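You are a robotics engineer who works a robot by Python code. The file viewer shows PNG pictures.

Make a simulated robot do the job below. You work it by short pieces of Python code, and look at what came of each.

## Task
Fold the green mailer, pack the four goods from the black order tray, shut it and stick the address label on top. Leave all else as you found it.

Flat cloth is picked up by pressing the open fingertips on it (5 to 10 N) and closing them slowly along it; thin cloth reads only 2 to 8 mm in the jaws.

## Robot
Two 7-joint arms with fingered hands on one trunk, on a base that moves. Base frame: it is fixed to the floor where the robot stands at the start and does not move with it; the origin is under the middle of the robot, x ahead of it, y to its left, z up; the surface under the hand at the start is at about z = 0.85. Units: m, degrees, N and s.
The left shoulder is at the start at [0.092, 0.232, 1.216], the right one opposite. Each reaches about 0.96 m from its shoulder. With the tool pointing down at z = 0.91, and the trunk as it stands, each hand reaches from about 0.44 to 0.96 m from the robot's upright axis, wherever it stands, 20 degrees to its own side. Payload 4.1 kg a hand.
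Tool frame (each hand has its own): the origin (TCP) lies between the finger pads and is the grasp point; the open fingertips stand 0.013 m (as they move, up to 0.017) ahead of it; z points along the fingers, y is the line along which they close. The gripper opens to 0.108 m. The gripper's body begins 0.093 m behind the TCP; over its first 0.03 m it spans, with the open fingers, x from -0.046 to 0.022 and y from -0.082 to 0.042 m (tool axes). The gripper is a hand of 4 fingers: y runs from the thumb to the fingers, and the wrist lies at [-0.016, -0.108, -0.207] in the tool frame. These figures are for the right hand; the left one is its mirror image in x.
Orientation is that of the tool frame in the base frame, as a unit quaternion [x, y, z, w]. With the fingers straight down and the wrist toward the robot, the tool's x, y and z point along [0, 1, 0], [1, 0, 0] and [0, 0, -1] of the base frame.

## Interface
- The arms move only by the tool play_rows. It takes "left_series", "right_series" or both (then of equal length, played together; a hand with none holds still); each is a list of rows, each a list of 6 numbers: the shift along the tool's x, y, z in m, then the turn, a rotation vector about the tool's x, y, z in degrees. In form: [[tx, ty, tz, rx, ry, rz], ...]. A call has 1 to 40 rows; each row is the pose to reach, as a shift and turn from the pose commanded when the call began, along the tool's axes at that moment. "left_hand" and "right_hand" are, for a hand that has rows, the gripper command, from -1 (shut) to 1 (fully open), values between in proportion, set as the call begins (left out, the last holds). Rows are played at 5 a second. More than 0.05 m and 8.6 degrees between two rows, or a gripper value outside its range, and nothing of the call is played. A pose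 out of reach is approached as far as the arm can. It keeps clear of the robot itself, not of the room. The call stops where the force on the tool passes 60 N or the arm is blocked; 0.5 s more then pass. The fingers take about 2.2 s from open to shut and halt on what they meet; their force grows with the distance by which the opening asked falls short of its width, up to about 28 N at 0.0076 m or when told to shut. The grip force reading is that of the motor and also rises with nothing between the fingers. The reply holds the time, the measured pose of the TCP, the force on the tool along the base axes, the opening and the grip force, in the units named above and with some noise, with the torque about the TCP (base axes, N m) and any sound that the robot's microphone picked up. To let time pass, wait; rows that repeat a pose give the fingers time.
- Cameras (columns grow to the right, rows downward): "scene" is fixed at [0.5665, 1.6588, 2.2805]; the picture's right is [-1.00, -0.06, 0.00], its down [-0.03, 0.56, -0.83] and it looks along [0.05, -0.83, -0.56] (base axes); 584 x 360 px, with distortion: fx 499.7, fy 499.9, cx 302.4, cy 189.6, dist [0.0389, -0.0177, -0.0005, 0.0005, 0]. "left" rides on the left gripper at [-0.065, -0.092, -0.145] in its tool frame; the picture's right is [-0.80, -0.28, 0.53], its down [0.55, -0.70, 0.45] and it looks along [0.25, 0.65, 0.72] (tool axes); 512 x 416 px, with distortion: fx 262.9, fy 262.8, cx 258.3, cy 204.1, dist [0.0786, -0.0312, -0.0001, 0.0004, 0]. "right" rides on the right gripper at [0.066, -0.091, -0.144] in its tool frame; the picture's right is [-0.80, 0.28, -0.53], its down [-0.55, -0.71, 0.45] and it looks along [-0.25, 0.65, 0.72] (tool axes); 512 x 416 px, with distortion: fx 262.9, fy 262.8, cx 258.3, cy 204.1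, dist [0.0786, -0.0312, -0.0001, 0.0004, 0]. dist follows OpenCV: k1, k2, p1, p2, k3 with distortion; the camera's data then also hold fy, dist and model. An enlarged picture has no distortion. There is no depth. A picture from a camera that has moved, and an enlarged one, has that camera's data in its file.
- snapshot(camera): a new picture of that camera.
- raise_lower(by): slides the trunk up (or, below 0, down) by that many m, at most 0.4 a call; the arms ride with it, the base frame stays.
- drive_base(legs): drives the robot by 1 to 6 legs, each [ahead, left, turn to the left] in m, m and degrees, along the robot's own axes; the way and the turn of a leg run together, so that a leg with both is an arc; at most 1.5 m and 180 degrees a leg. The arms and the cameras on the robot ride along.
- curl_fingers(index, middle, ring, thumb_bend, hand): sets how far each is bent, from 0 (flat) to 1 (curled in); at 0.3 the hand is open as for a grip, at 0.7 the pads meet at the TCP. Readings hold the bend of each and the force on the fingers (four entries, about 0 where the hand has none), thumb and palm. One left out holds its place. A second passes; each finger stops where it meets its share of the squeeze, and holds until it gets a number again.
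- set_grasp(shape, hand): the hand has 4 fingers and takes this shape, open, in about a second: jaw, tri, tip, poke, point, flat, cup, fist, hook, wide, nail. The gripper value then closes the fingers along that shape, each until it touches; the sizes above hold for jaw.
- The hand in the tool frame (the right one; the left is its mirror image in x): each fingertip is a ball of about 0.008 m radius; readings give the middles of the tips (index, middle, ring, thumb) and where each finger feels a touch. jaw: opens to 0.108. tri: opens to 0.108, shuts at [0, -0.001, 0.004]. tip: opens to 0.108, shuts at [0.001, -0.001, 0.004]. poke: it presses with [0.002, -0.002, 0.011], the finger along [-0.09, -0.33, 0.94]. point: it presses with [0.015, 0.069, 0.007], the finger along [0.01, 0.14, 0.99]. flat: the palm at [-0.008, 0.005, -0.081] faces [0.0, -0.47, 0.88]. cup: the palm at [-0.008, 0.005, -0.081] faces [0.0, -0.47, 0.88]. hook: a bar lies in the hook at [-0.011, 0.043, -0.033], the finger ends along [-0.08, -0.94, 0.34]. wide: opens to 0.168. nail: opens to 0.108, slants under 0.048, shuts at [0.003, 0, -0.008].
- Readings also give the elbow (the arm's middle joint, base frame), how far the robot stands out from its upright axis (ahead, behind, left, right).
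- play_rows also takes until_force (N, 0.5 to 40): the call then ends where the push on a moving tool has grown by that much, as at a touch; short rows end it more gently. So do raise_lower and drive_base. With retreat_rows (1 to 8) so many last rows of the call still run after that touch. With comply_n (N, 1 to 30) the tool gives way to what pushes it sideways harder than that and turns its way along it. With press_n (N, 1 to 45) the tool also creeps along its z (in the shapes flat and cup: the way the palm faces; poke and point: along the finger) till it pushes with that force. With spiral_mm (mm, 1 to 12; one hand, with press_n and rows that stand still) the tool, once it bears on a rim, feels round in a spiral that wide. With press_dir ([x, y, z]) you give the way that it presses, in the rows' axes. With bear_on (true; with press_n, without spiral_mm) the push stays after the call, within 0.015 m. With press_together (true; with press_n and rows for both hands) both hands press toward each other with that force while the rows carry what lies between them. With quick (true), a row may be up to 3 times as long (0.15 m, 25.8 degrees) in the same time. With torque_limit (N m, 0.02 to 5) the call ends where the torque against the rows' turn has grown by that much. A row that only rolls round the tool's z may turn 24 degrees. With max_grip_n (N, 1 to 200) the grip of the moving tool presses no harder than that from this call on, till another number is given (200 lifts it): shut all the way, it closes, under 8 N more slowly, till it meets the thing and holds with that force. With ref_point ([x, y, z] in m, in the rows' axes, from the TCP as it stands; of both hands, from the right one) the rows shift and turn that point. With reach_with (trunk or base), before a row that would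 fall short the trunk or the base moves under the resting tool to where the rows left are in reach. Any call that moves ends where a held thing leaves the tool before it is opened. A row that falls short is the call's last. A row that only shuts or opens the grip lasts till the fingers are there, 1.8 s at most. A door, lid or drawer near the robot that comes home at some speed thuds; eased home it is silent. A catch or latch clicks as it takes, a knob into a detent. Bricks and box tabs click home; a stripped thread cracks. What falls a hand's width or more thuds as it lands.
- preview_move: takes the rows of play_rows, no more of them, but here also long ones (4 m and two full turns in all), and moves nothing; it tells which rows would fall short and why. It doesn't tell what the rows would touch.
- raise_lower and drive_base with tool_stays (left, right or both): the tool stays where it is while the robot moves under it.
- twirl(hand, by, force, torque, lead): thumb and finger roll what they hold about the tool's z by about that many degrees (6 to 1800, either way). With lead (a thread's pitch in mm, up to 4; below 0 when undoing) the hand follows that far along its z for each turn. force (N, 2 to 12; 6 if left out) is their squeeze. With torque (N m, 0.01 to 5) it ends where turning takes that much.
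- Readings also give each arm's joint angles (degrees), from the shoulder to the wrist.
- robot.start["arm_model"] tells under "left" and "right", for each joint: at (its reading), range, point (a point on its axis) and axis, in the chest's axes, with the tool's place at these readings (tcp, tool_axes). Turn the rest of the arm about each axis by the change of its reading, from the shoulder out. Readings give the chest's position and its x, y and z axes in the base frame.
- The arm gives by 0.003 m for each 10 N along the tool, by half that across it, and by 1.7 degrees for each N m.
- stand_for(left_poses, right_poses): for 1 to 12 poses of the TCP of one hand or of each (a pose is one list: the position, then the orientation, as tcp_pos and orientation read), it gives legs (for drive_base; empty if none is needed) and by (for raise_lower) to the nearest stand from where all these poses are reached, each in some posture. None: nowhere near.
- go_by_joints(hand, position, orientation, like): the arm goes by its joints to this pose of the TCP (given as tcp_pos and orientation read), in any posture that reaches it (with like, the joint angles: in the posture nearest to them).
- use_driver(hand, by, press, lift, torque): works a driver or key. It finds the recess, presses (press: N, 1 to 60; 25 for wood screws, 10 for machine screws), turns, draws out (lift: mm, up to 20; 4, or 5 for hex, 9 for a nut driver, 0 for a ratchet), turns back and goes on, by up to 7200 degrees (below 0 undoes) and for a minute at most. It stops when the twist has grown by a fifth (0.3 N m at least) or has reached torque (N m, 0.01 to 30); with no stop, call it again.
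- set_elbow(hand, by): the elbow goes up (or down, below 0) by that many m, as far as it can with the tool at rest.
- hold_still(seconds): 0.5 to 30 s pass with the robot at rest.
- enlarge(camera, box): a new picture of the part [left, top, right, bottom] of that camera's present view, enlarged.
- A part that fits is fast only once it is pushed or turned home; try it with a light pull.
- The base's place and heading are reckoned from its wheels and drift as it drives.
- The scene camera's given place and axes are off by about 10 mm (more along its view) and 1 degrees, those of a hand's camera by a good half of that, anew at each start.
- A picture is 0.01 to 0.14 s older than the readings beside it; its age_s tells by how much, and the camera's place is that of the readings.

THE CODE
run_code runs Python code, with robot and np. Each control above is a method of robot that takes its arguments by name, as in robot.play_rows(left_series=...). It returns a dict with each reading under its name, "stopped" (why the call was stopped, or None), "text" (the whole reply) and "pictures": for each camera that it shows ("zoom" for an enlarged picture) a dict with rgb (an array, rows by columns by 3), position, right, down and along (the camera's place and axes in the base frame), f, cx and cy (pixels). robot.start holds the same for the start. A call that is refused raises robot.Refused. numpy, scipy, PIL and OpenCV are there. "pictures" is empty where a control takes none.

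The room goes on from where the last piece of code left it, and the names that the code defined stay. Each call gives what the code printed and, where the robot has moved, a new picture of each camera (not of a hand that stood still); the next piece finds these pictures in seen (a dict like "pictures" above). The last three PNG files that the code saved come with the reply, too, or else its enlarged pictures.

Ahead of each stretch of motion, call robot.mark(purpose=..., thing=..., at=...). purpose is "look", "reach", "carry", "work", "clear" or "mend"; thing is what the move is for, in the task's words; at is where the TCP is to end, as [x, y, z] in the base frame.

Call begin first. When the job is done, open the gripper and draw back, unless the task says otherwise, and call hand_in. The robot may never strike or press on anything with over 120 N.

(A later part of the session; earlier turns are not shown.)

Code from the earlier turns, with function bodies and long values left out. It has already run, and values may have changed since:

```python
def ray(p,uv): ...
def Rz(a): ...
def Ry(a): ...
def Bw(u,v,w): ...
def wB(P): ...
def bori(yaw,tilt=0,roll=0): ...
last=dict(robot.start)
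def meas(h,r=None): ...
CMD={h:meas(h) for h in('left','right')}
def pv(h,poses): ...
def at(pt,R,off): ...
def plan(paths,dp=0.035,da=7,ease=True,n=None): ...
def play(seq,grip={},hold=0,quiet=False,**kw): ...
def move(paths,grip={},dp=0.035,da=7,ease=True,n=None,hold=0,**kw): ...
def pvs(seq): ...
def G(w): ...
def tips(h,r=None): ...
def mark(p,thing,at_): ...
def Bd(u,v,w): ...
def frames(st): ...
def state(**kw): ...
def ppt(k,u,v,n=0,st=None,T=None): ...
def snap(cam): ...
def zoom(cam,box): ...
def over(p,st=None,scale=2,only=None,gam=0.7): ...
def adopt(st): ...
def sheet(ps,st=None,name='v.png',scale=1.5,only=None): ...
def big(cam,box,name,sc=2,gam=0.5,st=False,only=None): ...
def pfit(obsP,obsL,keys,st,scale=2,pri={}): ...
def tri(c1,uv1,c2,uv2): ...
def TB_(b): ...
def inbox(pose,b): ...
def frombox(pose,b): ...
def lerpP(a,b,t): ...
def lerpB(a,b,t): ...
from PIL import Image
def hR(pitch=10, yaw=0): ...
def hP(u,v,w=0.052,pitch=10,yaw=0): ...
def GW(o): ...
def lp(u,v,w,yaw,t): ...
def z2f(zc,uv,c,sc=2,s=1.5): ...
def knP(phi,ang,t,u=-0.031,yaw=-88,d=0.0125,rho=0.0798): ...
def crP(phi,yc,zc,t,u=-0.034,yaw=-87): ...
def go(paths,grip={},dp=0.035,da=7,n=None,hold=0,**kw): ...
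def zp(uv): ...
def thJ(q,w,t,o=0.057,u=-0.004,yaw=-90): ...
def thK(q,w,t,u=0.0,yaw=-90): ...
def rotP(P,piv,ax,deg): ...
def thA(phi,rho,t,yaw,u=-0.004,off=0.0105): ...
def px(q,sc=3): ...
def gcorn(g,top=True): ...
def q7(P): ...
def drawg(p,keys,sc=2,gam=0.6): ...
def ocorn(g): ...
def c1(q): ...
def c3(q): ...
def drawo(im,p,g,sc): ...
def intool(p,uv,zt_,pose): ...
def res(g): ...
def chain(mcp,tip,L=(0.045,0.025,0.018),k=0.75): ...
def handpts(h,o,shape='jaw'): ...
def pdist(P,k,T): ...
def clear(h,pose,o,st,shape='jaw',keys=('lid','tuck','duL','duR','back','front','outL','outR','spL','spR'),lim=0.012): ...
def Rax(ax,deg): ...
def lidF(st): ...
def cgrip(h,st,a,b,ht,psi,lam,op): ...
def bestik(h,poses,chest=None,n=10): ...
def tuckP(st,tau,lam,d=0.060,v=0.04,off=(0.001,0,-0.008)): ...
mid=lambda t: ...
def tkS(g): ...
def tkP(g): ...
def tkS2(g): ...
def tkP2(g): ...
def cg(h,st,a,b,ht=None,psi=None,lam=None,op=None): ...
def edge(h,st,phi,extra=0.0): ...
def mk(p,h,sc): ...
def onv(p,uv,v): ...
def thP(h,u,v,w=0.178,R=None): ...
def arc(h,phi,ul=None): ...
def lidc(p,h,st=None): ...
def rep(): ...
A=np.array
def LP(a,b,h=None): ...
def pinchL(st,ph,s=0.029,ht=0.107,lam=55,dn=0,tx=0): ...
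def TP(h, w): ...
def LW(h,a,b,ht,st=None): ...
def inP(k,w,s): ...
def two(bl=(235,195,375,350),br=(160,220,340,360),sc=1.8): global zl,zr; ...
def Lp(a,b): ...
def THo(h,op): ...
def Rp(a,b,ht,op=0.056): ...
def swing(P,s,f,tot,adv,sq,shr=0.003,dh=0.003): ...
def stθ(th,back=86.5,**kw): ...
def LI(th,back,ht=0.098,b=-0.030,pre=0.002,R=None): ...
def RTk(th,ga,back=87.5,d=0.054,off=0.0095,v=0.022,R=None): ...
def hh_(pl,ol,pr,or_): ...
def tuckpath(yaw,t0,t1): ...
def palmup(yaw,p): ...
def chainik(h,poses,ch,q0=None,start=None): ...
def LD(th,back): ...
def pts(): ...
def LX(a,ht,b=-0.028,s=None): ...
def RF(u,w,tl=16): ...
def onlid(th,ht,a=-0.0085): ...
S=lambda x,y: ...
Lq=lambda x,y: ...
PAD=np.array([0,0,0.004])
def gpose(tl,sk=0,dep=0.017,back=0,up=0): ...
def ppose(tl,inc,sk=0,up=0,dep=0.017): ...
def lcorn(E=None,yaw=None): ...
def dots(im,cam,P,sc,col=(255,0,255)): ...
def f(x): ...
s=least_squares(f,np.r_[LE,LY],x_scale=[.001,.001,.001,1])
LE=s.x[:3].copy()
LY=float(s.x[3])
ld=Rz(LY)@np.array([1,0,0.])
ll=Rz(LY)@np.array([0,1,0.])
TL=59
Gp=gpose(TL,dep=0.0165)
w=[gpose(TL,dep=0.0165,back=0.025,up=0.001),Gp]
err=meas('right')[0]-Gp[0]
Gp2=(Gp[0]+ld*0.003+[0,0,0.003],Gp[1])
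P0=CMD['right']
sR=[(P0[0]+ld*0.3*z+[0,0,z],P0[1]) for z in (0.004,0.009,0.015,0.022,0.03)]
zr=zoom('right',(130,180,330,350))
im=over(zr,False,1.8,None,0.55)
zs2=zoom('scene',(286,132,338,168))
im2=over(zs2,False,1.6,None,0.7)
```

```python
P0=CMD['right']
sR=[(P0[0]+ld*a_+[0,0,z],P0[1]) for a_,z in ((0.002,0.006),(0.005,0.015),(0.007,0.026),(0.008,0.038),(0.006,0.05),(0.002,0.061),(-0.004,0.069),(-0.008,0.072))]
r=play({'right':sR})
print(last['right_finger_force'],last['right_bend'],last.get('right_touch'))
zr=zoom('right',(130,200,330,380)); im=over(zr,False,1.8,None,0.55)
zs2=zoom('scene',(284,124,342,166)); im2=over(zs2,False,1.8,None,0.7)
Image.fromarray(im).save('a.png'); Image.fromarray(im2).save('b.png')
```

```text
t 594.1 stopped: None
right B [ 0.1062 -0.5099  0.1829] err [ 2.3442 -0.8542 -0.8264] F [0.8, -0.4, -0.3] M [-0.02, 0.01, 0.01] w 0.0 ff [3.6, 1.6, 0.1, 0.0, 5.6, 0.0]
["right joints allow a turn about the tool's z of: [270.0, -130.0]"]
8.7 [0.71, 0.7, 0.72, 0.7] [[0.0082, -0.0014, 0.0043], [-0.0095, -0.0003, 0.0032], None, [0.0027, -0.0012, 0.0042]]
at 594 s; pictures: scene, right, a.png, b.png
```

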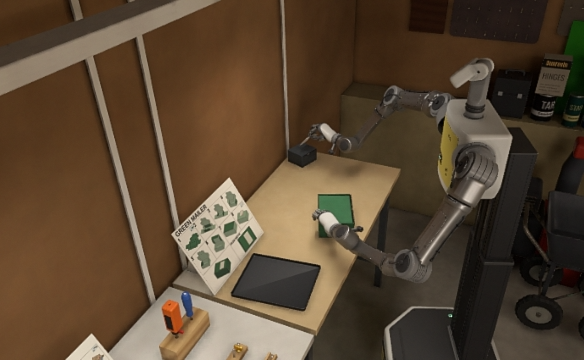

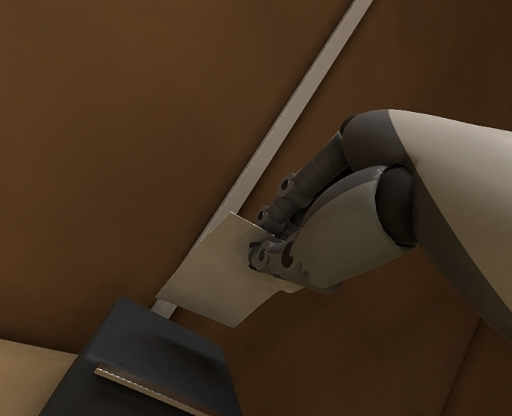

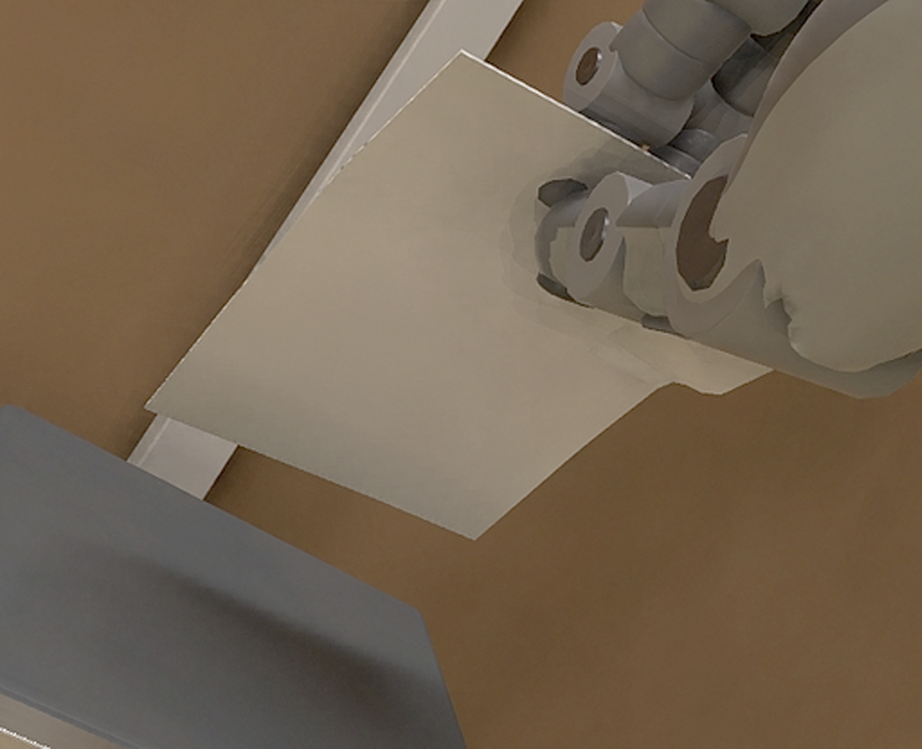

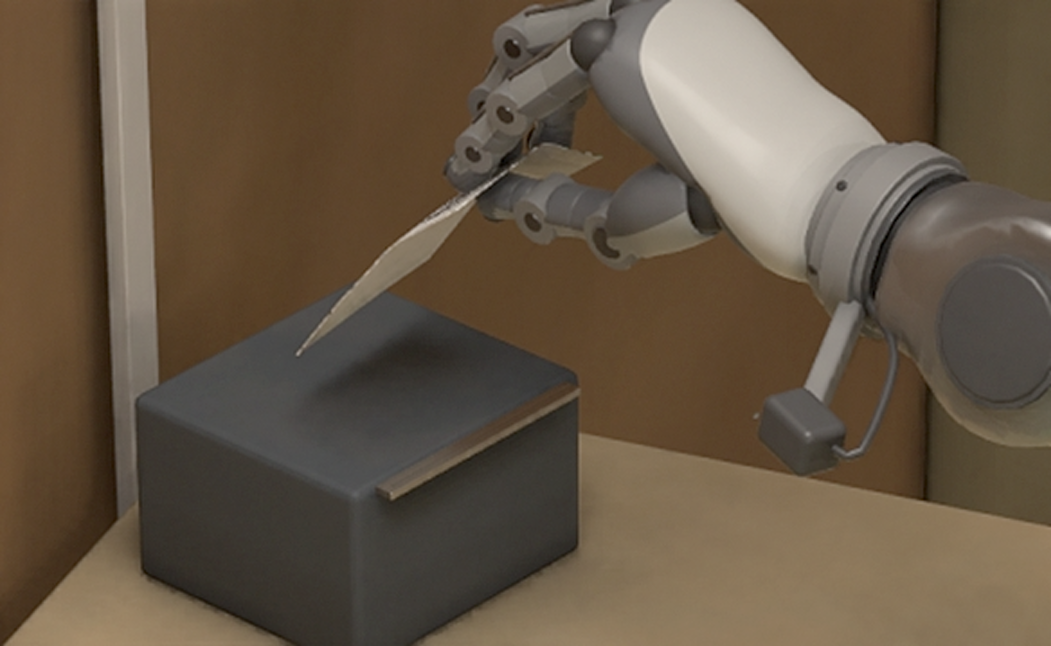

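```python
pm,Rm=meas('right')
off=A([9,2])/2.2*zs2['f']/ (5277.2*42/60*0+zs2['f'])  # small scene bias, px
for nm,a_,b_ in (('farL',(145,408),(297,355)),('farR',(475,540),(441,246))):
    p,e=tri(zr,px(a_,1.8),zs2,px(b_,1.8)+off); print(nm,p.round(4),round(e,4),'tool',(Rm.T@(p-pm)).round(4),'label axes',((p-pm)@np.c_[ld,ll,[0,0,1]]).round(4))
d=ray(zr,px((462,50),1.8)[None])[0]; c=np.array(zr['position']); dt=Rm.T@d; ct=Rm.T@(c-pm)
for y_ in (0,0.003,0.006): print('nearL tool',(ct+dt*(y_-ct[1])/dt[1]).round(4))
zs3=big('scene',(305,185,375,245),'c.png',2,0.6,st=state(),only=['floor','lid','front','outL','outR'])
```

```text
farL [ 0.7256 -0.7318  0.9538] 0.0022 tool [ 0.0371 -0.033   0.0952] label axes [ 0.0634  0.0365 -0.0786]
farR [ 0.678  -0.7907  0.9633] 0.0032 tool [-0.0387 -0.0252  0.0916] label axes [ 0.0649 -0.0392 -0.0691]
nearL tool [ 0.036   0.     -0.0147]
nearL tool [ 0.035   0.003  -0.0108]
nearL tool [ 0.0341  0.006  -0.0068]
at 594 s; pictures: c.png
```

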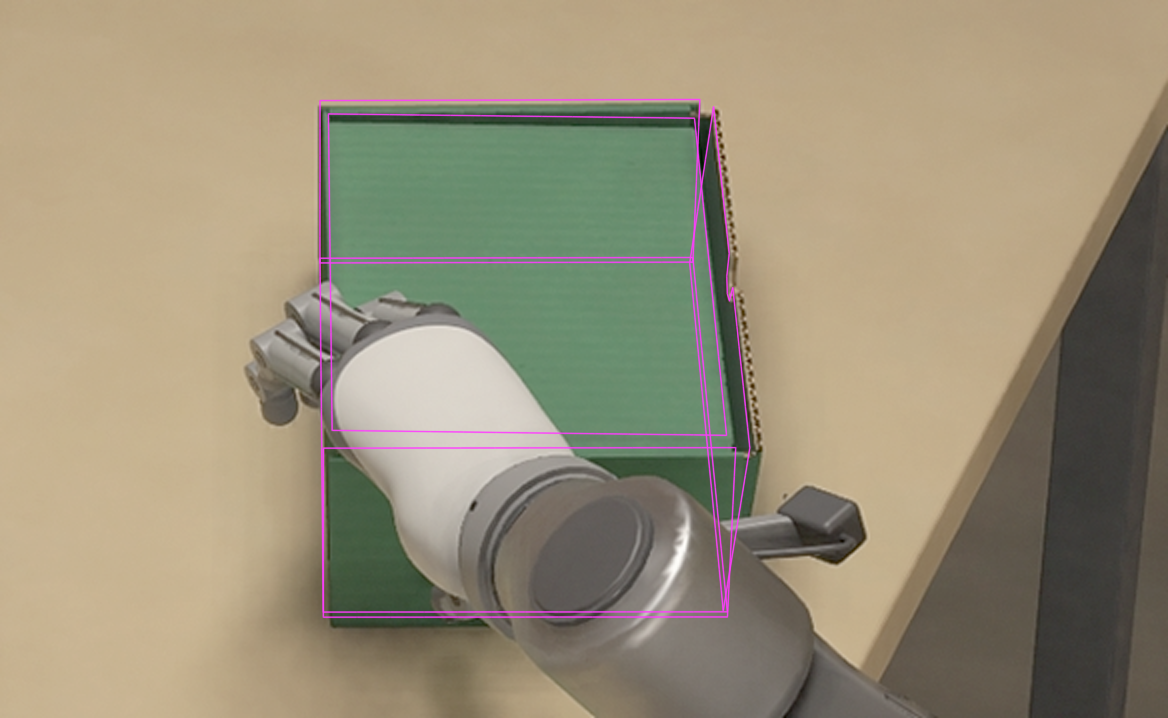

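```python
RLp=bori(-82,0)@Ry(-5); 
if (RLp@A([0.027,0,0]))[2]>0: RLp=bori(-82,0)@Ry(5)
MIl=np.array(last['left_fingertips'][1]); print(MIl,RLp.round(2))
def LM(u,v,w,R=None): return at(Bw(u,v,w),RLp if R is None else R,MIl)
PL=CMD['left']; Lready=LM(0.035,0.075,0.125)
wl=[(PL[0]+[0,0.004,0.03],lerpP(PL,Lready,0.1)[1]),Lready]
def RP(u,w,v=-0.0187,tl=TL): return (Bw(u,v,w),bori(0,tl))
Rabove=RP(-0.006,0.177)
wr=[(np.array([0.585,-0.55,1.04]),lerpP(CMD['right'],Rabove,0.35)[1]),(Bw(-0.004,-0.10,0.188),lerpP(CMD['right'],Rabove,0.88)[1]),Rabove]
seq=plan({'left':wl,'right':wr},dp=0.032,da=6); print(len(seq['left']),pvs(seq))
print([clear('left',p,0.076,state(),lim=0.006) for p in seq['left'][:9]],hh_(Lready,0.076,Rabove,0.0),hh_(LM(0.03,-0.02,0.088),0.076,RP(-0.04,0.103),0.0))
print(pv('right',wr+[RP(-0.03,0.14),RP(-0.04,0.103),RP(-0.09,0.11)]).split('\n')[0], clear('right',RP(-0.04,0.103),0.0,state()))
```

```text
[0.0101 0.0466 0.0042] [[ 0.98  0.17 -0.09]
 [ 0.17 -0.99 -0.01]
 [-0.09  0.   -1.  ]]
18 ['every row is in reach']
[{'miT/lid': 5.0, 'miT/back': 5.7}, {}, {}, {}, {}, {}, {}, {}, {}] ('ix', 'ix', np.float64(59.2)) ('ix', 'mi', np.float64(24.9))
every row is in reach {'th/lid': 5.9, 'thT/lid': 9.6, 'th/tuck': 9.6, 'th/front': 10.2}
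at 594 s; pictures: scene
```

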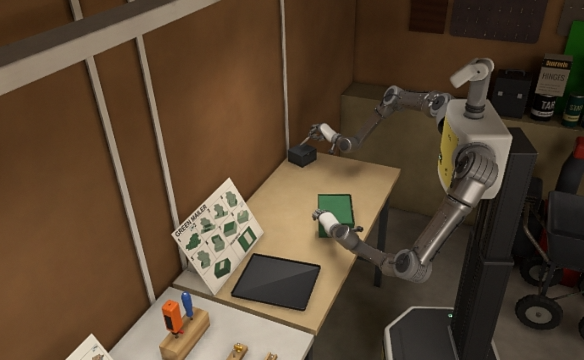

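```python
RLp=bori(-88,-6)@Ry(5)
if (RLp@A([0.027,0,0]))[2]>0: RLp=bori(-88,-6)@Ry(-5)
Lready=LM(0.035,0.075,0.12); wl=[(PL[0]+[0,0.004,0.03],lerpP(PL,Lready,0.1)[1]),Lready]
print(pv('left',wl+[LM(0.03,-0.055,0.088),LM(-0.04,-0.055,0.088),LM(-0.04,0.03,0.088)]).split('\n')[0])
seq=plan({'left':wl,'right':wr},dp=0.032,da=6); t_=pvs(seq); print(t_)
assert t_==['every row is in reach']
mark('carry','address label',RP(-0.04,0.103)[0])
r=play(seq,hold=1); print(last.get('right_touch'))
cl=snap('left'); cr=snap('right'); sheet([cl,cr],state(),'v.png',1.9,only=['lid','front','outL','outR'])
zs=big('scene',(300,170,380,240),'c.png',2,0.6)
```

```text
every row is in reach
['every row is in reach']
t 599.2 stopped: None
left B [0.0235 0.1193 0.1306] err [-0.1435 -1.155   0.6924] F [-0.4, -0.2, 0.0] M [0.01, -0.01, -0.01] w 0.0771 ff [0.0, 0.1, 0.0, 0.1, 0.0, 0.0]
right B [-0.0058 -0.018   0.1779] err [0.1951 0.72   0.9   ] F [-0.2, -0.2, -0.5] M [-0.05, 0.03, 0.0] w 0.0 ff [4.0, 1.8, 0.1, 0.1, 5.4, 0.0]
["left joints allow a turn about the tool's z of: [80.0, -190.0]", "right joints allow a turn about the tool's z of: [160.0, -130.0]"]
[[0.0079, -0.0016, 0.0036], [-0.0107, -0.0004, 0.0031], None, [0.0022, -0.0017, 0.0027]]
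at 599 s; pictures: scene, right, left, v.png, c.png
```

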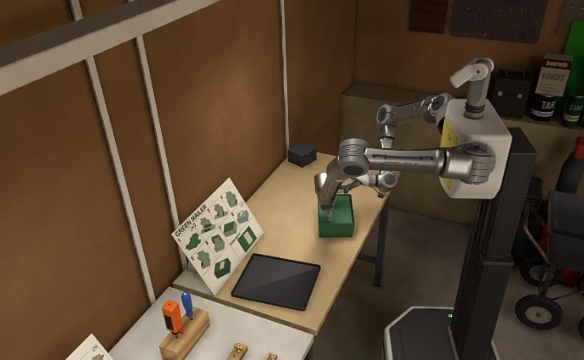

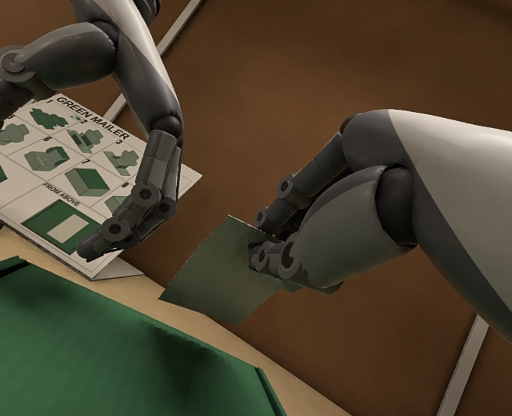

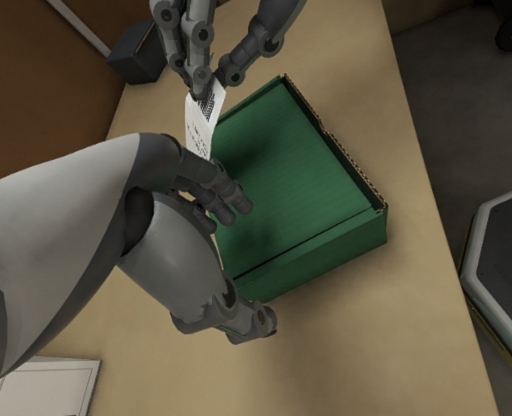

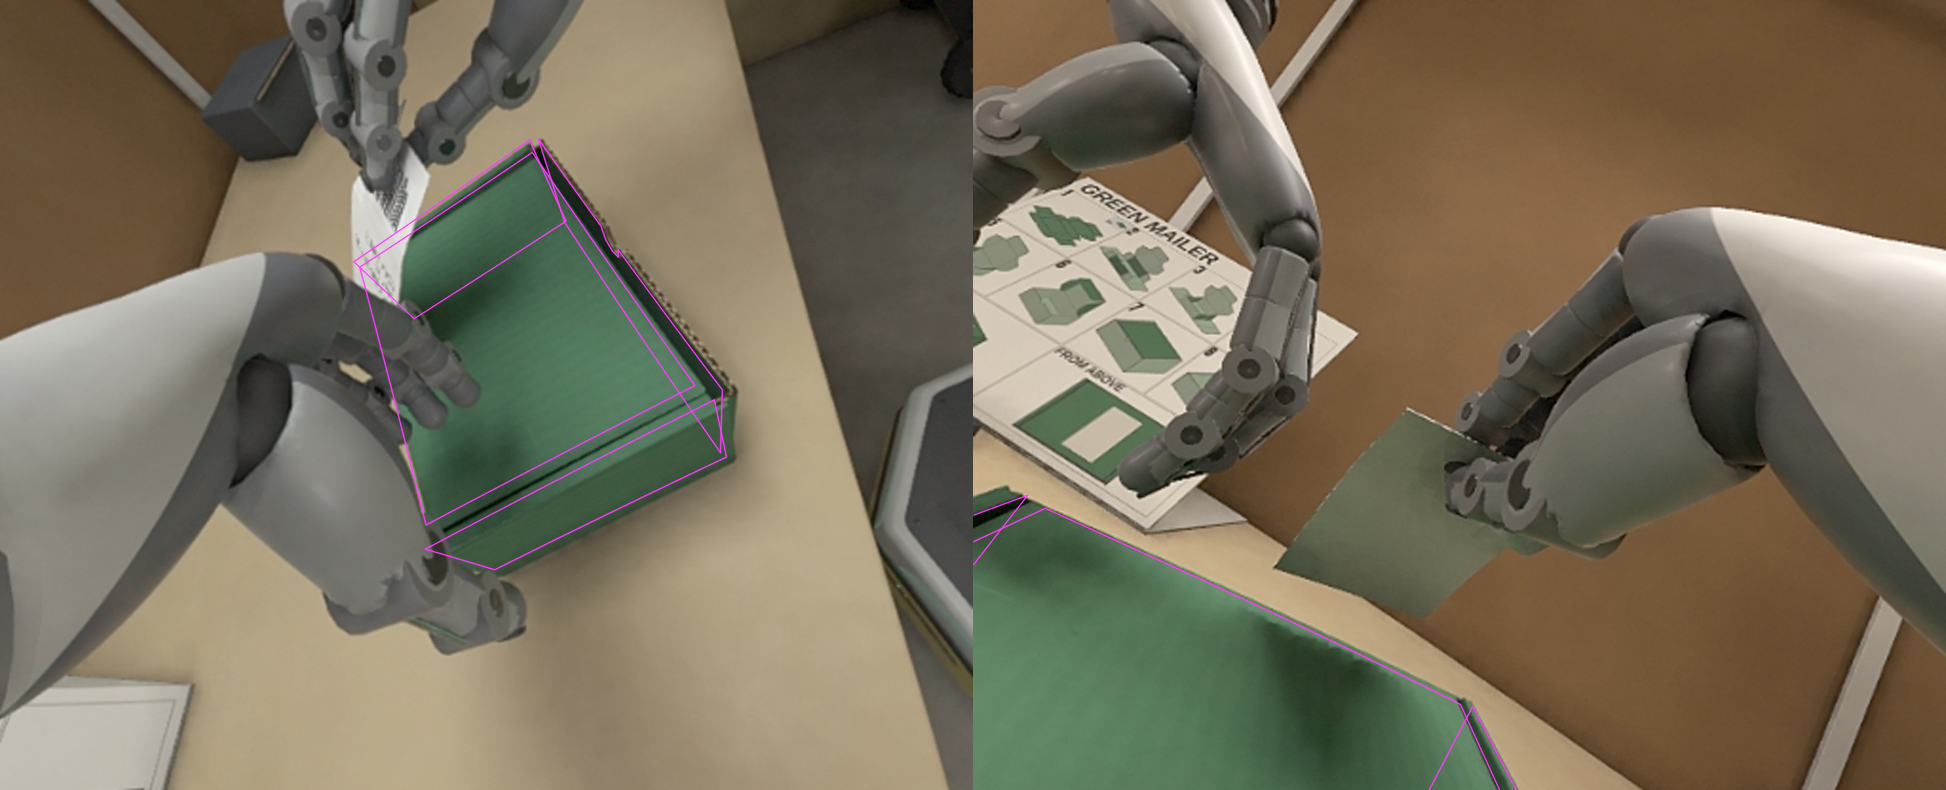

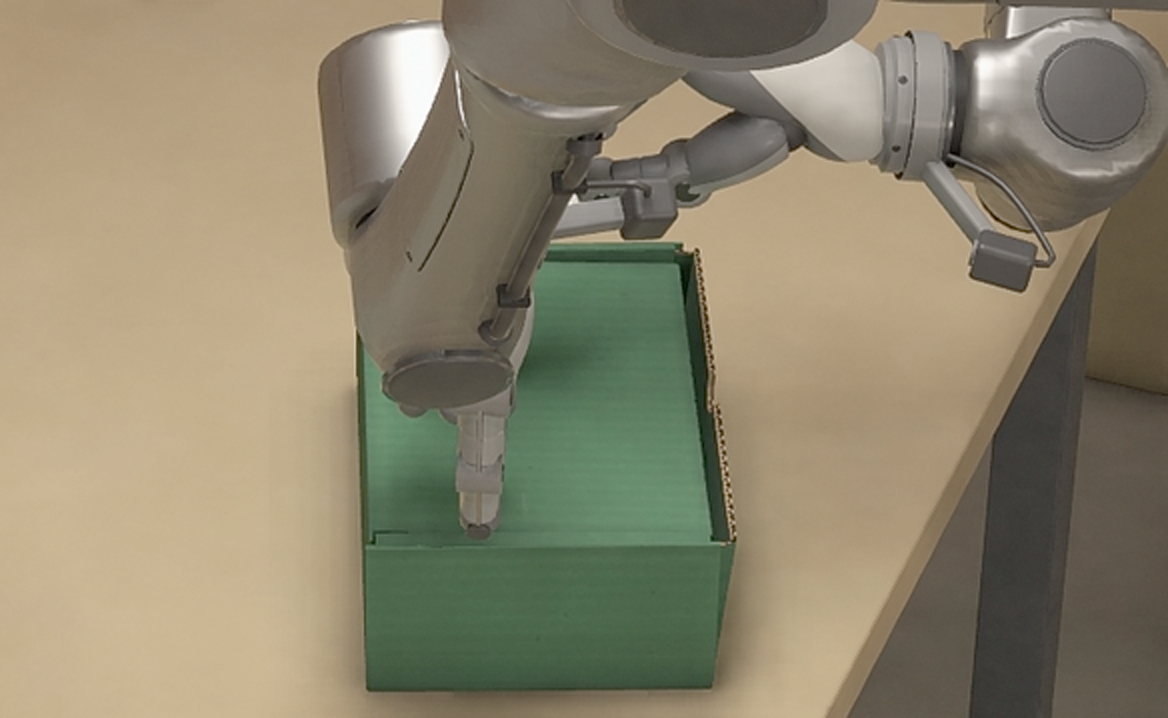

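```python
zl=big('left',(175,55,405,320),'a.png',2.2,0.5)
zr=big('right',(0,195,300,416),'b.png',2.2,0.55)
```

```text
at 599 s; pictures: a.png, b.png
```

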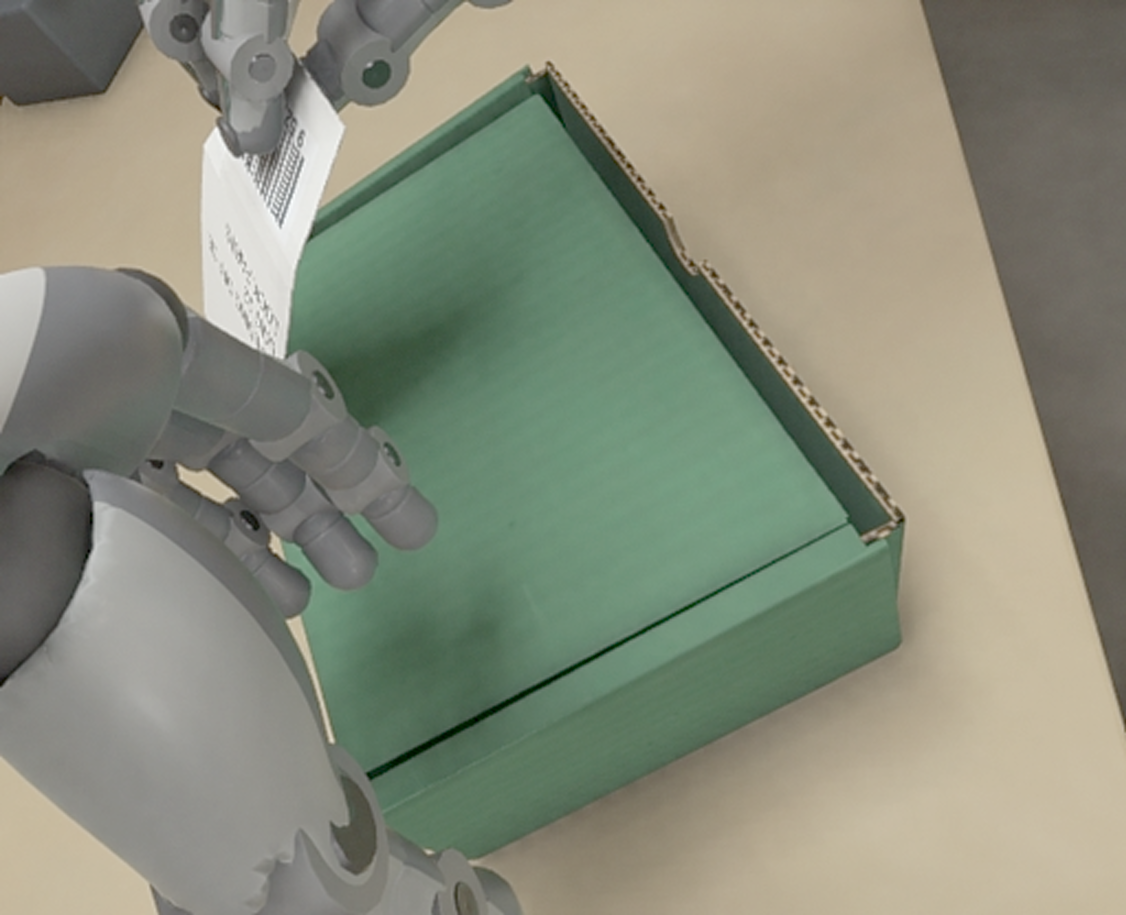

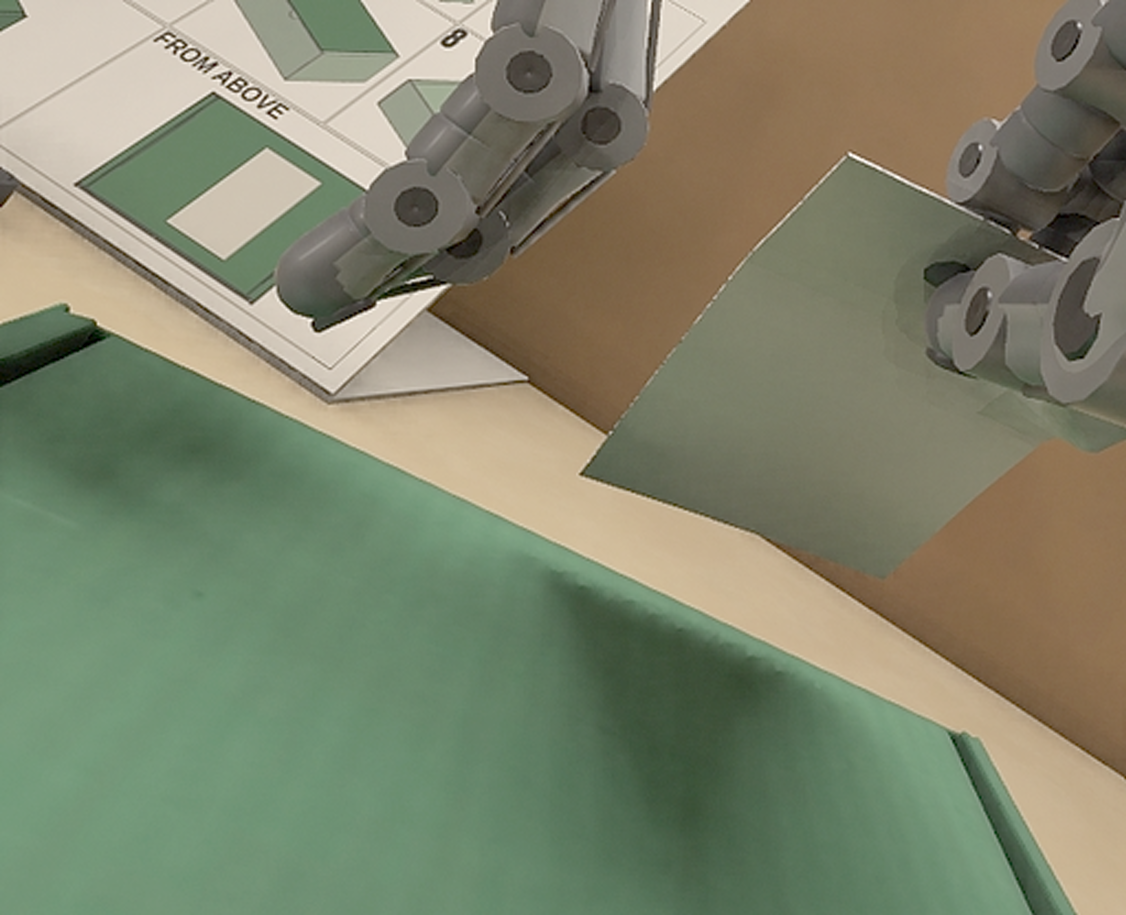

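```python
k=2/2.2
oL=[(zl,A([549,64.])*k,'front',(-0.1526,-0.1108,0)),(zl,A([901,519.])*k,'front',(-0.1526,0.1108,0)),(zl,A([539,94.])*k,'lid',(0.2995,-0.103,-0.0013)),(zl,A([848,518.])*k,'lid',(0.2995,0.103,-0.0013)),(zl,A([900,646.])*k,'floor',(-0.0765,0.1145,-0.0013)),(zl,A([474,859.])*k,'floor',(0.0765,0.1145,-0.0013))]
oR=[(zr,A([108,334.])*k,'lid',(0.1535,0.103,-0.0013)),(zr,A([952,735.])*k,'lid',(0.1535,-0.103,-0.0013))]
old=state()
sa=pfit(oL,[],['x','y','yaw','lid','front'],state(),2); sb=pfit(oR,[],['x','y','yaw','dz'],state(),2,pri={'dz':1}); st=pfit(oL+oR,[],['x','y','yaw','lid','front'],state(),2)
print('theta',st['back']-90+st['lid'])
adopt(st); pm,Rm=meas('right')
def on_sphere(uv,L):
    d=ray(zr,px(uv,2.2)[None])[0]; d=d/np.linalg.norm(d); c=np.array(zr['position']); pad=pm+Rm@PAD; b=d@(c-pad); t=-b+np.sqrt(b*b-((c-pad)@(c-pad)-L*L)); return c+d*t
for nm,uv,L in (('farL',(581,473),0.1033),('farR',(884,578),0.0995)):
    p=on_sphere(uv,L); print(nm,wB(p).round(4),(Rm.T@(p-pm)).round(4))
print('pad',wB(pm+Rm@PAD),'hand yaw',np.degrees(np.arctan2(Rm[1,2],Rm[0,2])),'lid',wB(ppt('lid',0.1535,0,-0.00135)),wB(ppt('lid',0.2987,0,-0.00135)))
```

```text
{'x': 0.5311, 'y': -0.2081, 'yaw': 2.3368, 'lid': 89.8693, 'front': 84.6926} [-1. -2. -0.  0. -1. -0.  0.  1.  1. -1. -2.  1.]
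{'x': 0.5274, 'y': -0.2097, 'yaw': 2.6572, 'dz': 0.0024} [ 0.  0. -0.  0.]
{'x': 0.5308, 'y': -0.2085, 'yaw': 2.1507, 'lid': 89.9747, 'front': 84.7504} [ 0. -3. -1.  0.  1. -1. -0.  1.  1. -1. -3. -1.  0.  5. -9.  3.]
theta 92.37472929579596
farL [0.0622 0.0106 0.1011] [ 0.0325 -0.0301  0.0973]
farR [ 0.0617 -0.063   0.1106] [-0.041  -0.0217  0.092 ]
pad [-0.0013 -0.0219  0.1758] hand yaw 2.0034849034542153 lid [ 0.0722 -0.      0.0806] [-0.0729  0.      0.0746]
at 599 s; pictures: none, as the robot has not moved
```

```python
eR=meas('right')[0]-CMD['right'][0]
def RPd(u,w,v=-0.0175): P=at(Bw(u,v,w),bori(0,TL),PAD); return (P[0]-eR*0.7,P[1])
sR=[RPd(-0.003,0.173,-0.02)]+[RPd(*x) for x in ((-0.0055,0.167),(-0.006,0.160),(-0.0065,0.154),(-0.010,0.148),(-0.015,0.142),(-0.020,0.135),(-0.025,0.127),(-0.029,0.119),(-0.0325,0.111),(-0.035,0.104),(-0.036,0.1005))]
print(pvs({'right':sR}),clear('right',sR[-1],0.0,state()))
mark('carry','address label',sR[-1][0])
r=play({'right':sR}); print(last.get('right_touch'))
zl=big('left',(190,90,370,260),'a.png',2.2,0.6)
zr=big('right',(60,170,320,380),'b.png',2,0.55)
```

```text
['every row is in reach'] {'th/lid': 8.0, 'thT/lid': 11.2, 'th/tuck': 11.9, 'th/front': 9.4}
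t 602.1 stopped: None
right B [-0.0386 -0.0209  0.1034] err [ 1.0532 -2.8173  1.4698] F [0.5, -0.1, 0.5] M [-0.02, 0.02, -0.04] w 0.0011 ff [4.3, 1.4, 0.1, 0.0, 5.7, 0.0]
["right joints allow a turn about the tool's z of: [160.0, -270.0]"]
[[0.0069, -0.0014, 0.0029], [-0.011, -0.0003, 0.0032], None, [0.002, -0.0031, 0.0028]]
at 602 s; pictures: scene, right, a.png, b.png
```

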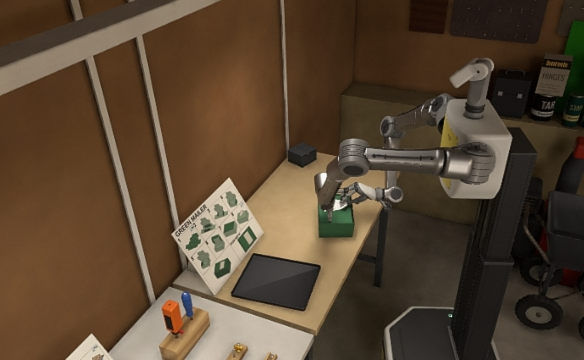

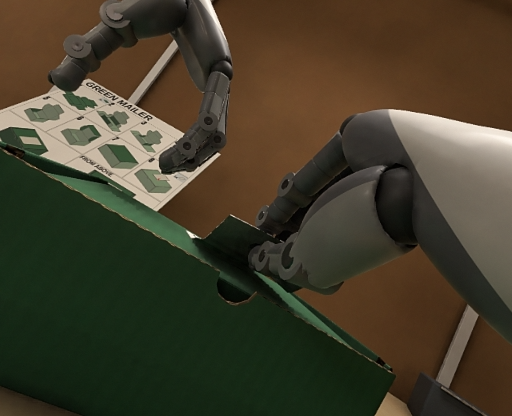

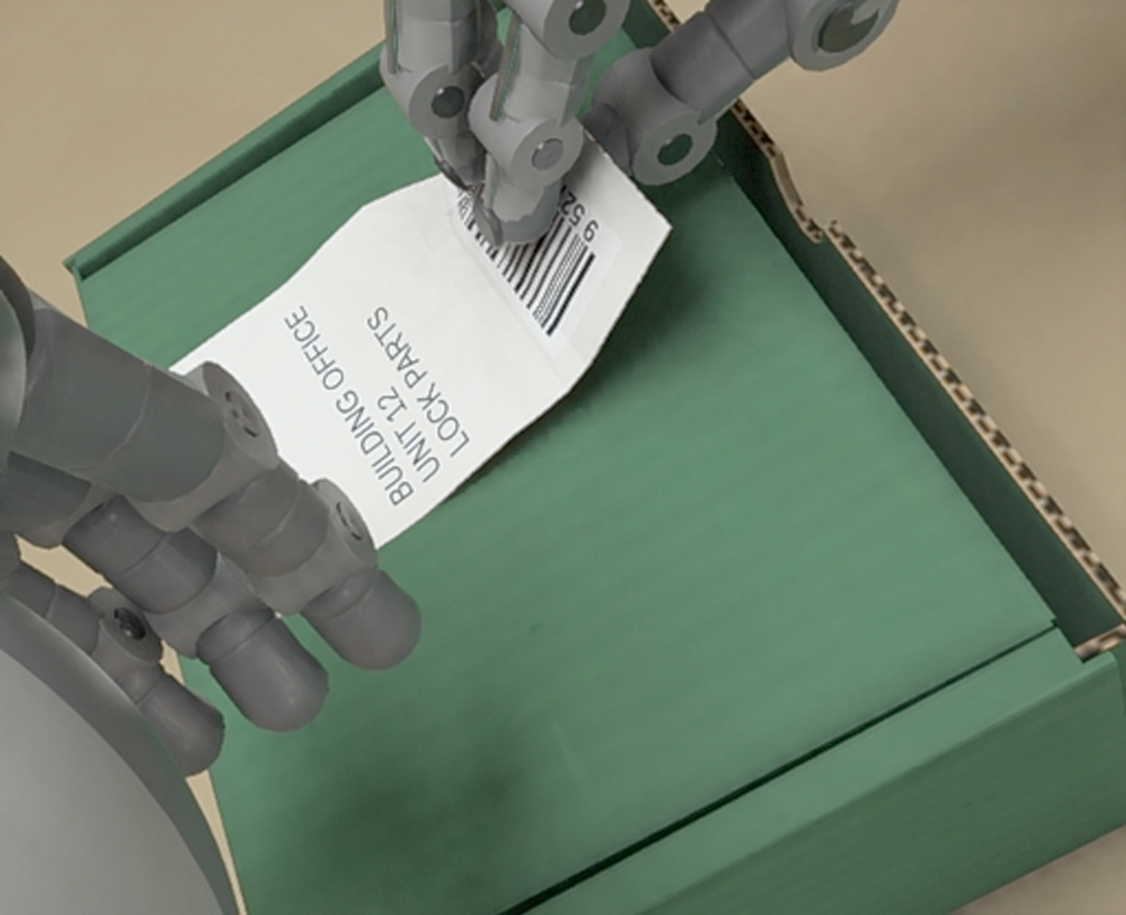

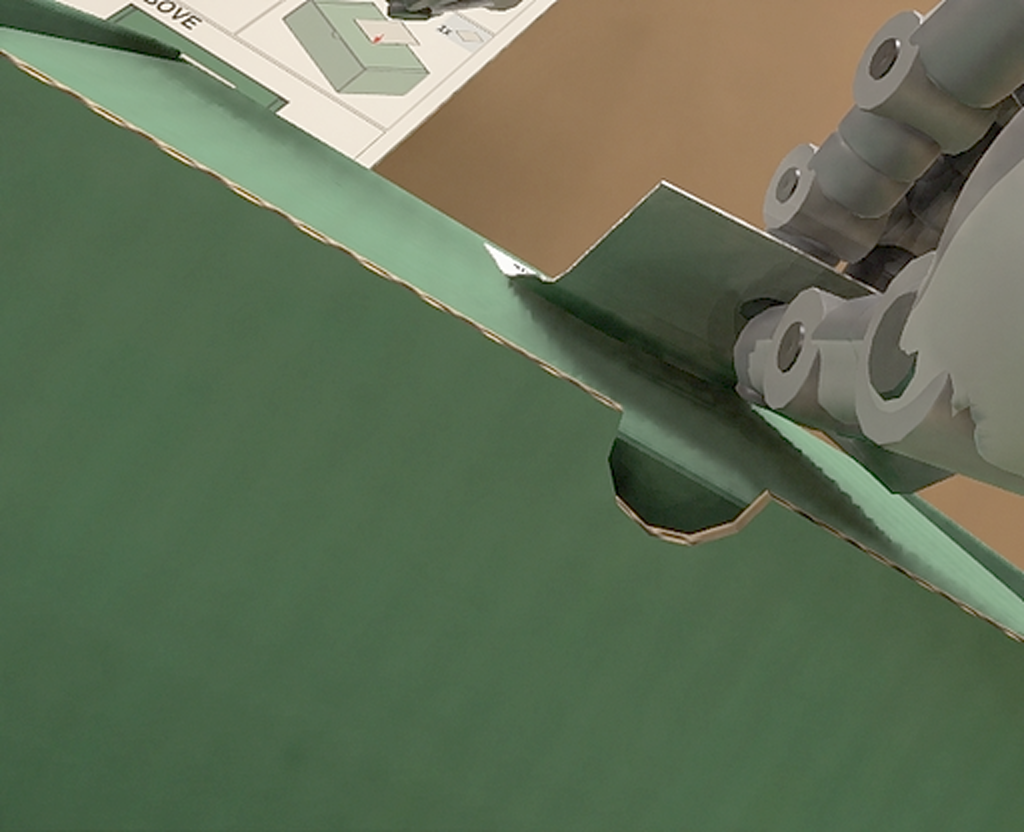

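```python
def onlidp(cam,uv,sc):
    T=frames(state())['lid']; n=T[:3,2]; o_=ppt('lid',0.2,0,-0.0016); d=ray(cam,px(uv,sc)[None])[0]; c=np.array(cam['position']); return wB(c+d*((o_-c)@n)/(d@n)).round(4)
for uv in ((168,369),(230,328),(285,288),(378,548),(420,517),(460,487)): print(uv,onlidp(zl,uv,2.2))
zs=big('scene',(318,186,366,222),'c.png',2,0.7)
```

```text
(168, 369) [ 0.0562 -0.0554  0.0802]
(230, 328) [ 0.0385 -0.0563  0.0795]
(285, 288) [ 0.0227 -0.0582  0.0788]
(378, 548) [0.0245 0.0228 0.0789]
(420, 517) [0.0141 0.0212 0.0785]
(460, 487) [0.0042 0.0196 0.0781]
at 602 s; pictures: c.png
```

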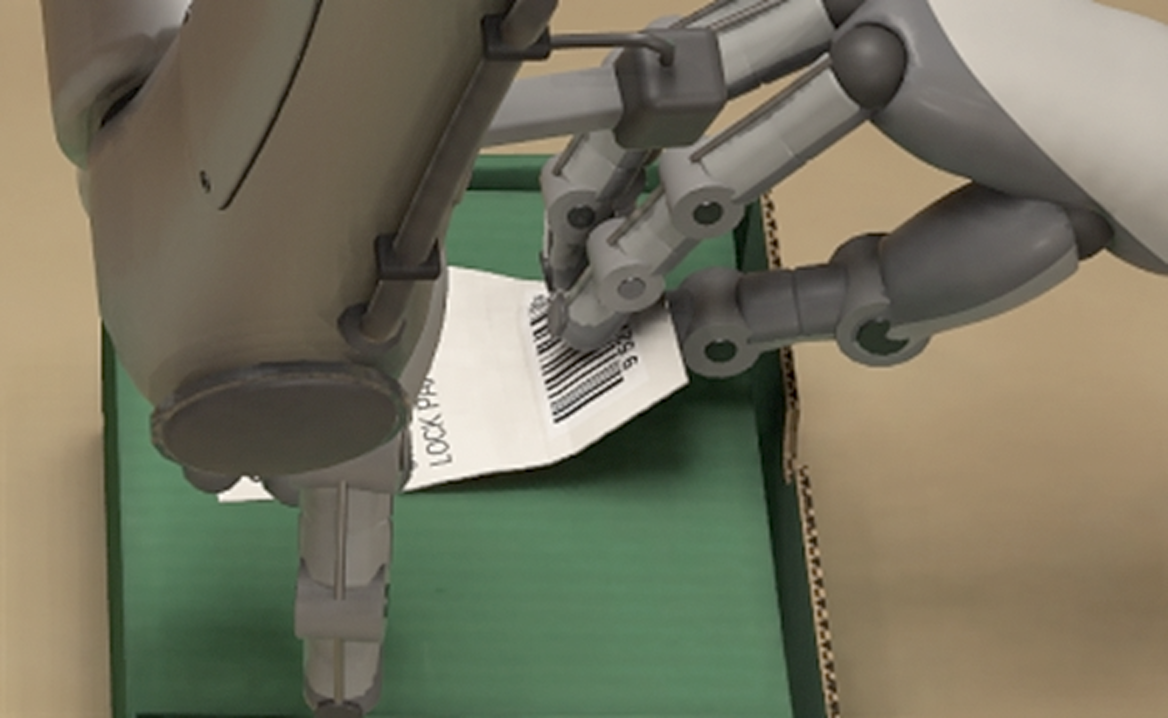

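```python
CMD['left']=(CMD['left'][0],CMD['left'][1])
RLp=bori(-88,-5)@Ry(4.5)
if (RLp@A([0.027,0,0]))[2]>0: RLp=bori(-88,-5)@Ry(-4.5)
wl=[LM(0.032,0.02,0.115),LM(0.030,-0.015,0.101),LM(0.030,-0.018,0.094)]
print([wB(wl[-1][0]+wl[-1][1]@np.array(t)).round(4).tolist() for t in last['left_fingertips']],hh_(LM(0.03,-0.018,0.088),0.076,CMD['right'],0.0))
mark('work','address label',LM(0.030,-0.018,0.088)[0])
r=move({'left':wl},dp=0.02)
r=play({'left':[LM(0.030,-0.018,w_) for w_ in (0.091,0.088,0.086,0.084)]},until_force=5)
print([wB(t).round(4).tolist() for t in tips('left')],last.get('left_touch'))
zl=big('left',(170,110,350,280),'a.png',2.2,0.6)
```

```text
[[0.0108, -0.0168, 0.0948], [0.03, -0.018, 0.094], [0.048, -0.0171, 0.0969], [0.0219, 0.0738, 0.1041]] ('ix', 'mi', np.float64(23.2))
t 604.0 stopped: None
left B [0.0178 0.0263 0.105 ] err [-0.8395 -1.3903  1.978 ] F [0.4, -2.1, 0.1] M [0.01, -0.01, 0.02] w 0.0771 ff [0.0, 0.0, 0.0, 0.0, 0.0, 0.0]
["left joints allow a turn about the tool's z of: [50.0, -120.0]"]
t 605.4 stopped: stopped in row 4 (left hand): the force on the tool changed by as much as was asked; the commanded pose now lies on the row's line, as far along as the tool got
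left B [0.0184 0.0257 0.1001] err [ 0.15  -0.075  0.95 ] F [0.6, -0.3, 1.9] M [-0.04, -0.08, 0.03] w 0.0766 ff [0.0, 1.5, 0.1, 0.0, 0.1, 0.1]
["left joints allow a turn about the tool's z of: [50.0, -120.0]", "stopped in row 4 (left hand): the force on the tool changed by as much as was asked; the commanded pose now lies on the row's line, as far along as the tool got"]
[[0.0113, -0.0189, 0.0923], [0.0291, -0.0178, 0.0905], [0.0476, -0.0191, 0.0946], [0.0217, 0.072, 0.101]] [None, [0.0145, 0.0457, 0.013], None, None]
at 605 s; pictures: scene, left, a.png
```

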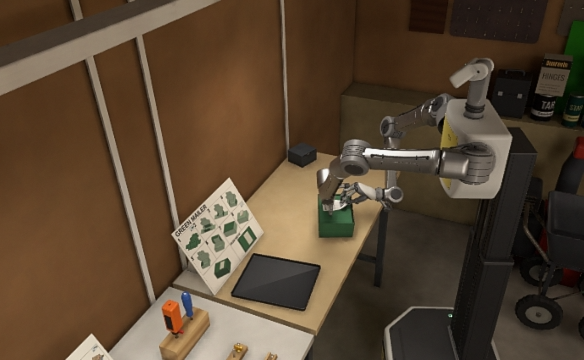

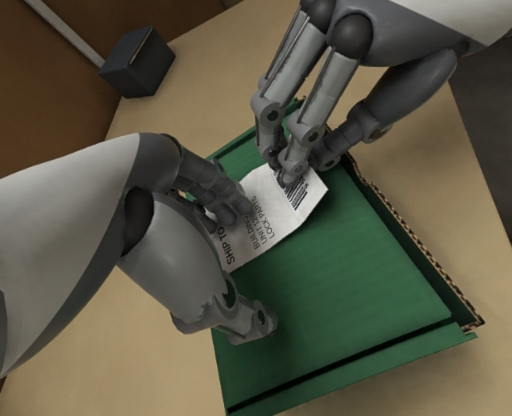

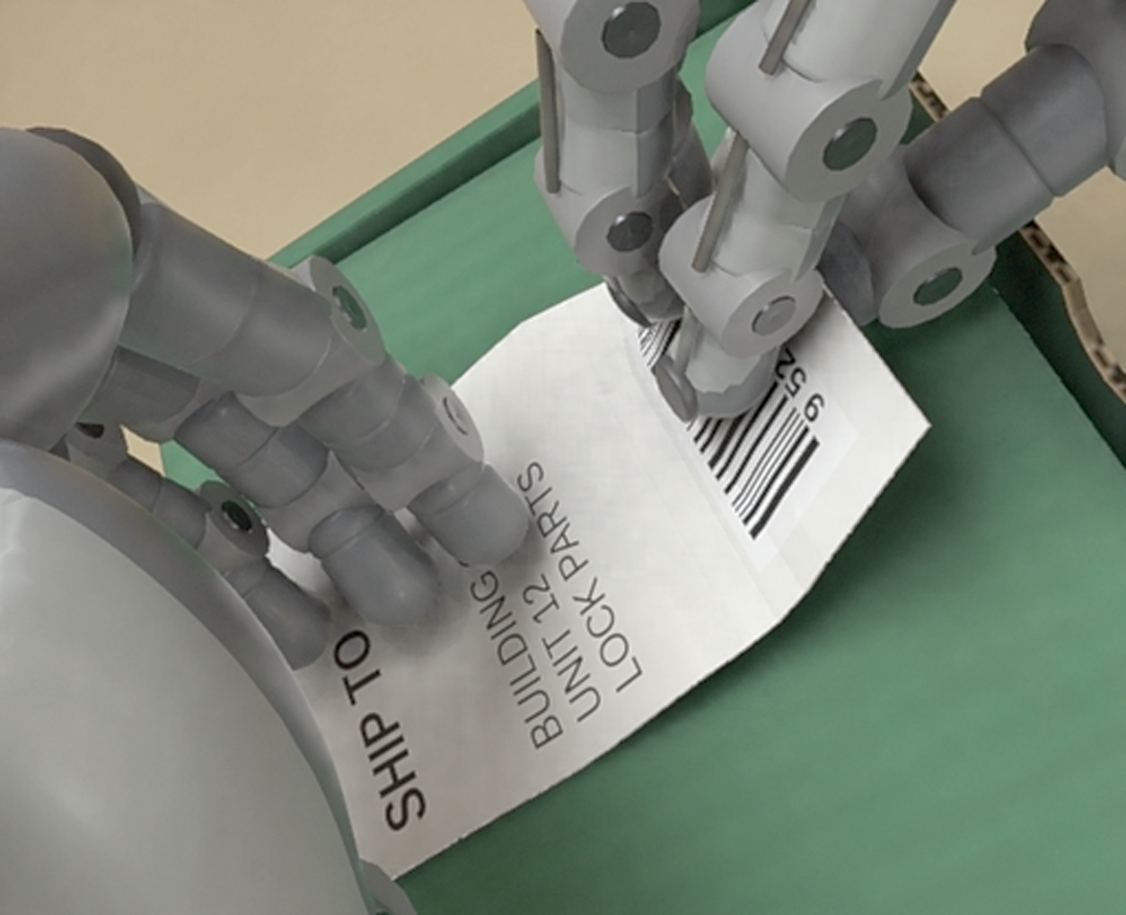

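```python
PR=CMD['right']; PL=CMD['left']
offs=[(0,0.001),(0,0.003),(-0.002,0.005),(-0.008,0.007),(-0.018,0.008),(-0.032,0.009),(-0.045,0.011),(-0.054,0.013),(-0.058,0.014)]
sR=[(PR[0]+Bd(du,0,dw),PR[1]) for du,dw in offs]; sL=[(PL[0]-[0,0,min(0.0015,0.0008*(i+1))],PL[1]) for i in range(len(sR))]
print(pvs({'left':sL,'right':sR}))
mark('clear','address label',sR[-1][0])
r=play({'left':sL,'right':sR},{'right':G(0.022)},max_grip_n=200)
print(r['text'][-400:])
zl=big('left',(170,110,370,300),'a.png',2.2,0.6)
zr=big('right',(60,170,320,380),'b.png',2,0.55)
```

```text
['every row is in reach']
t 607.6 stopped: None
left B [0.0189 0.0267 0.0981] err [0.65  0.925 0.45 ] F [-0.3, 0.1, 3.9] M [-0.15, -0.06, -0.01] w 0.077 ff [0.0, 3.4, 0.0, 0.0, 0.1, 0.0]
right B [-0.0969 -0.0193  0.1185] err [ 0.7123 -1.2406  2.5698] F [-0.4, -0.6, 0.1] M [-0.02, 0.01, 0.01] w 0.0222 ff [0.1, 0.0, 0.0, 0.0, 0.4, 0.0]
["left joints allow a turn about the tool's z of: [50.0, -130.0]", "right joints allow a turn about the tool's z of: [160.0, -260.0]"]
43, -0.5191, 1.186]
left joints allow a turn about the tool's z of: [50.0, -130.0]
right joints allow a turn about the tool's z of: [160.0, -260.0]
trunk travel left (down, up): [-0.907, 0.033]
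robot x, y, heading: [-0.0019, -0.0008, -0.2]
stands out: [0.613, 0.289, 0.313, 0.604]
chest position: [0.0037, -0.0016, 1.4006]
chest axes: [[1.0, 0.0, -0.0032], [0.0, 1.0, 0.0018], [0.0032, -0.0018, 1.0]]
at 608 s; pictures: scene, right, a.png, b.png
```

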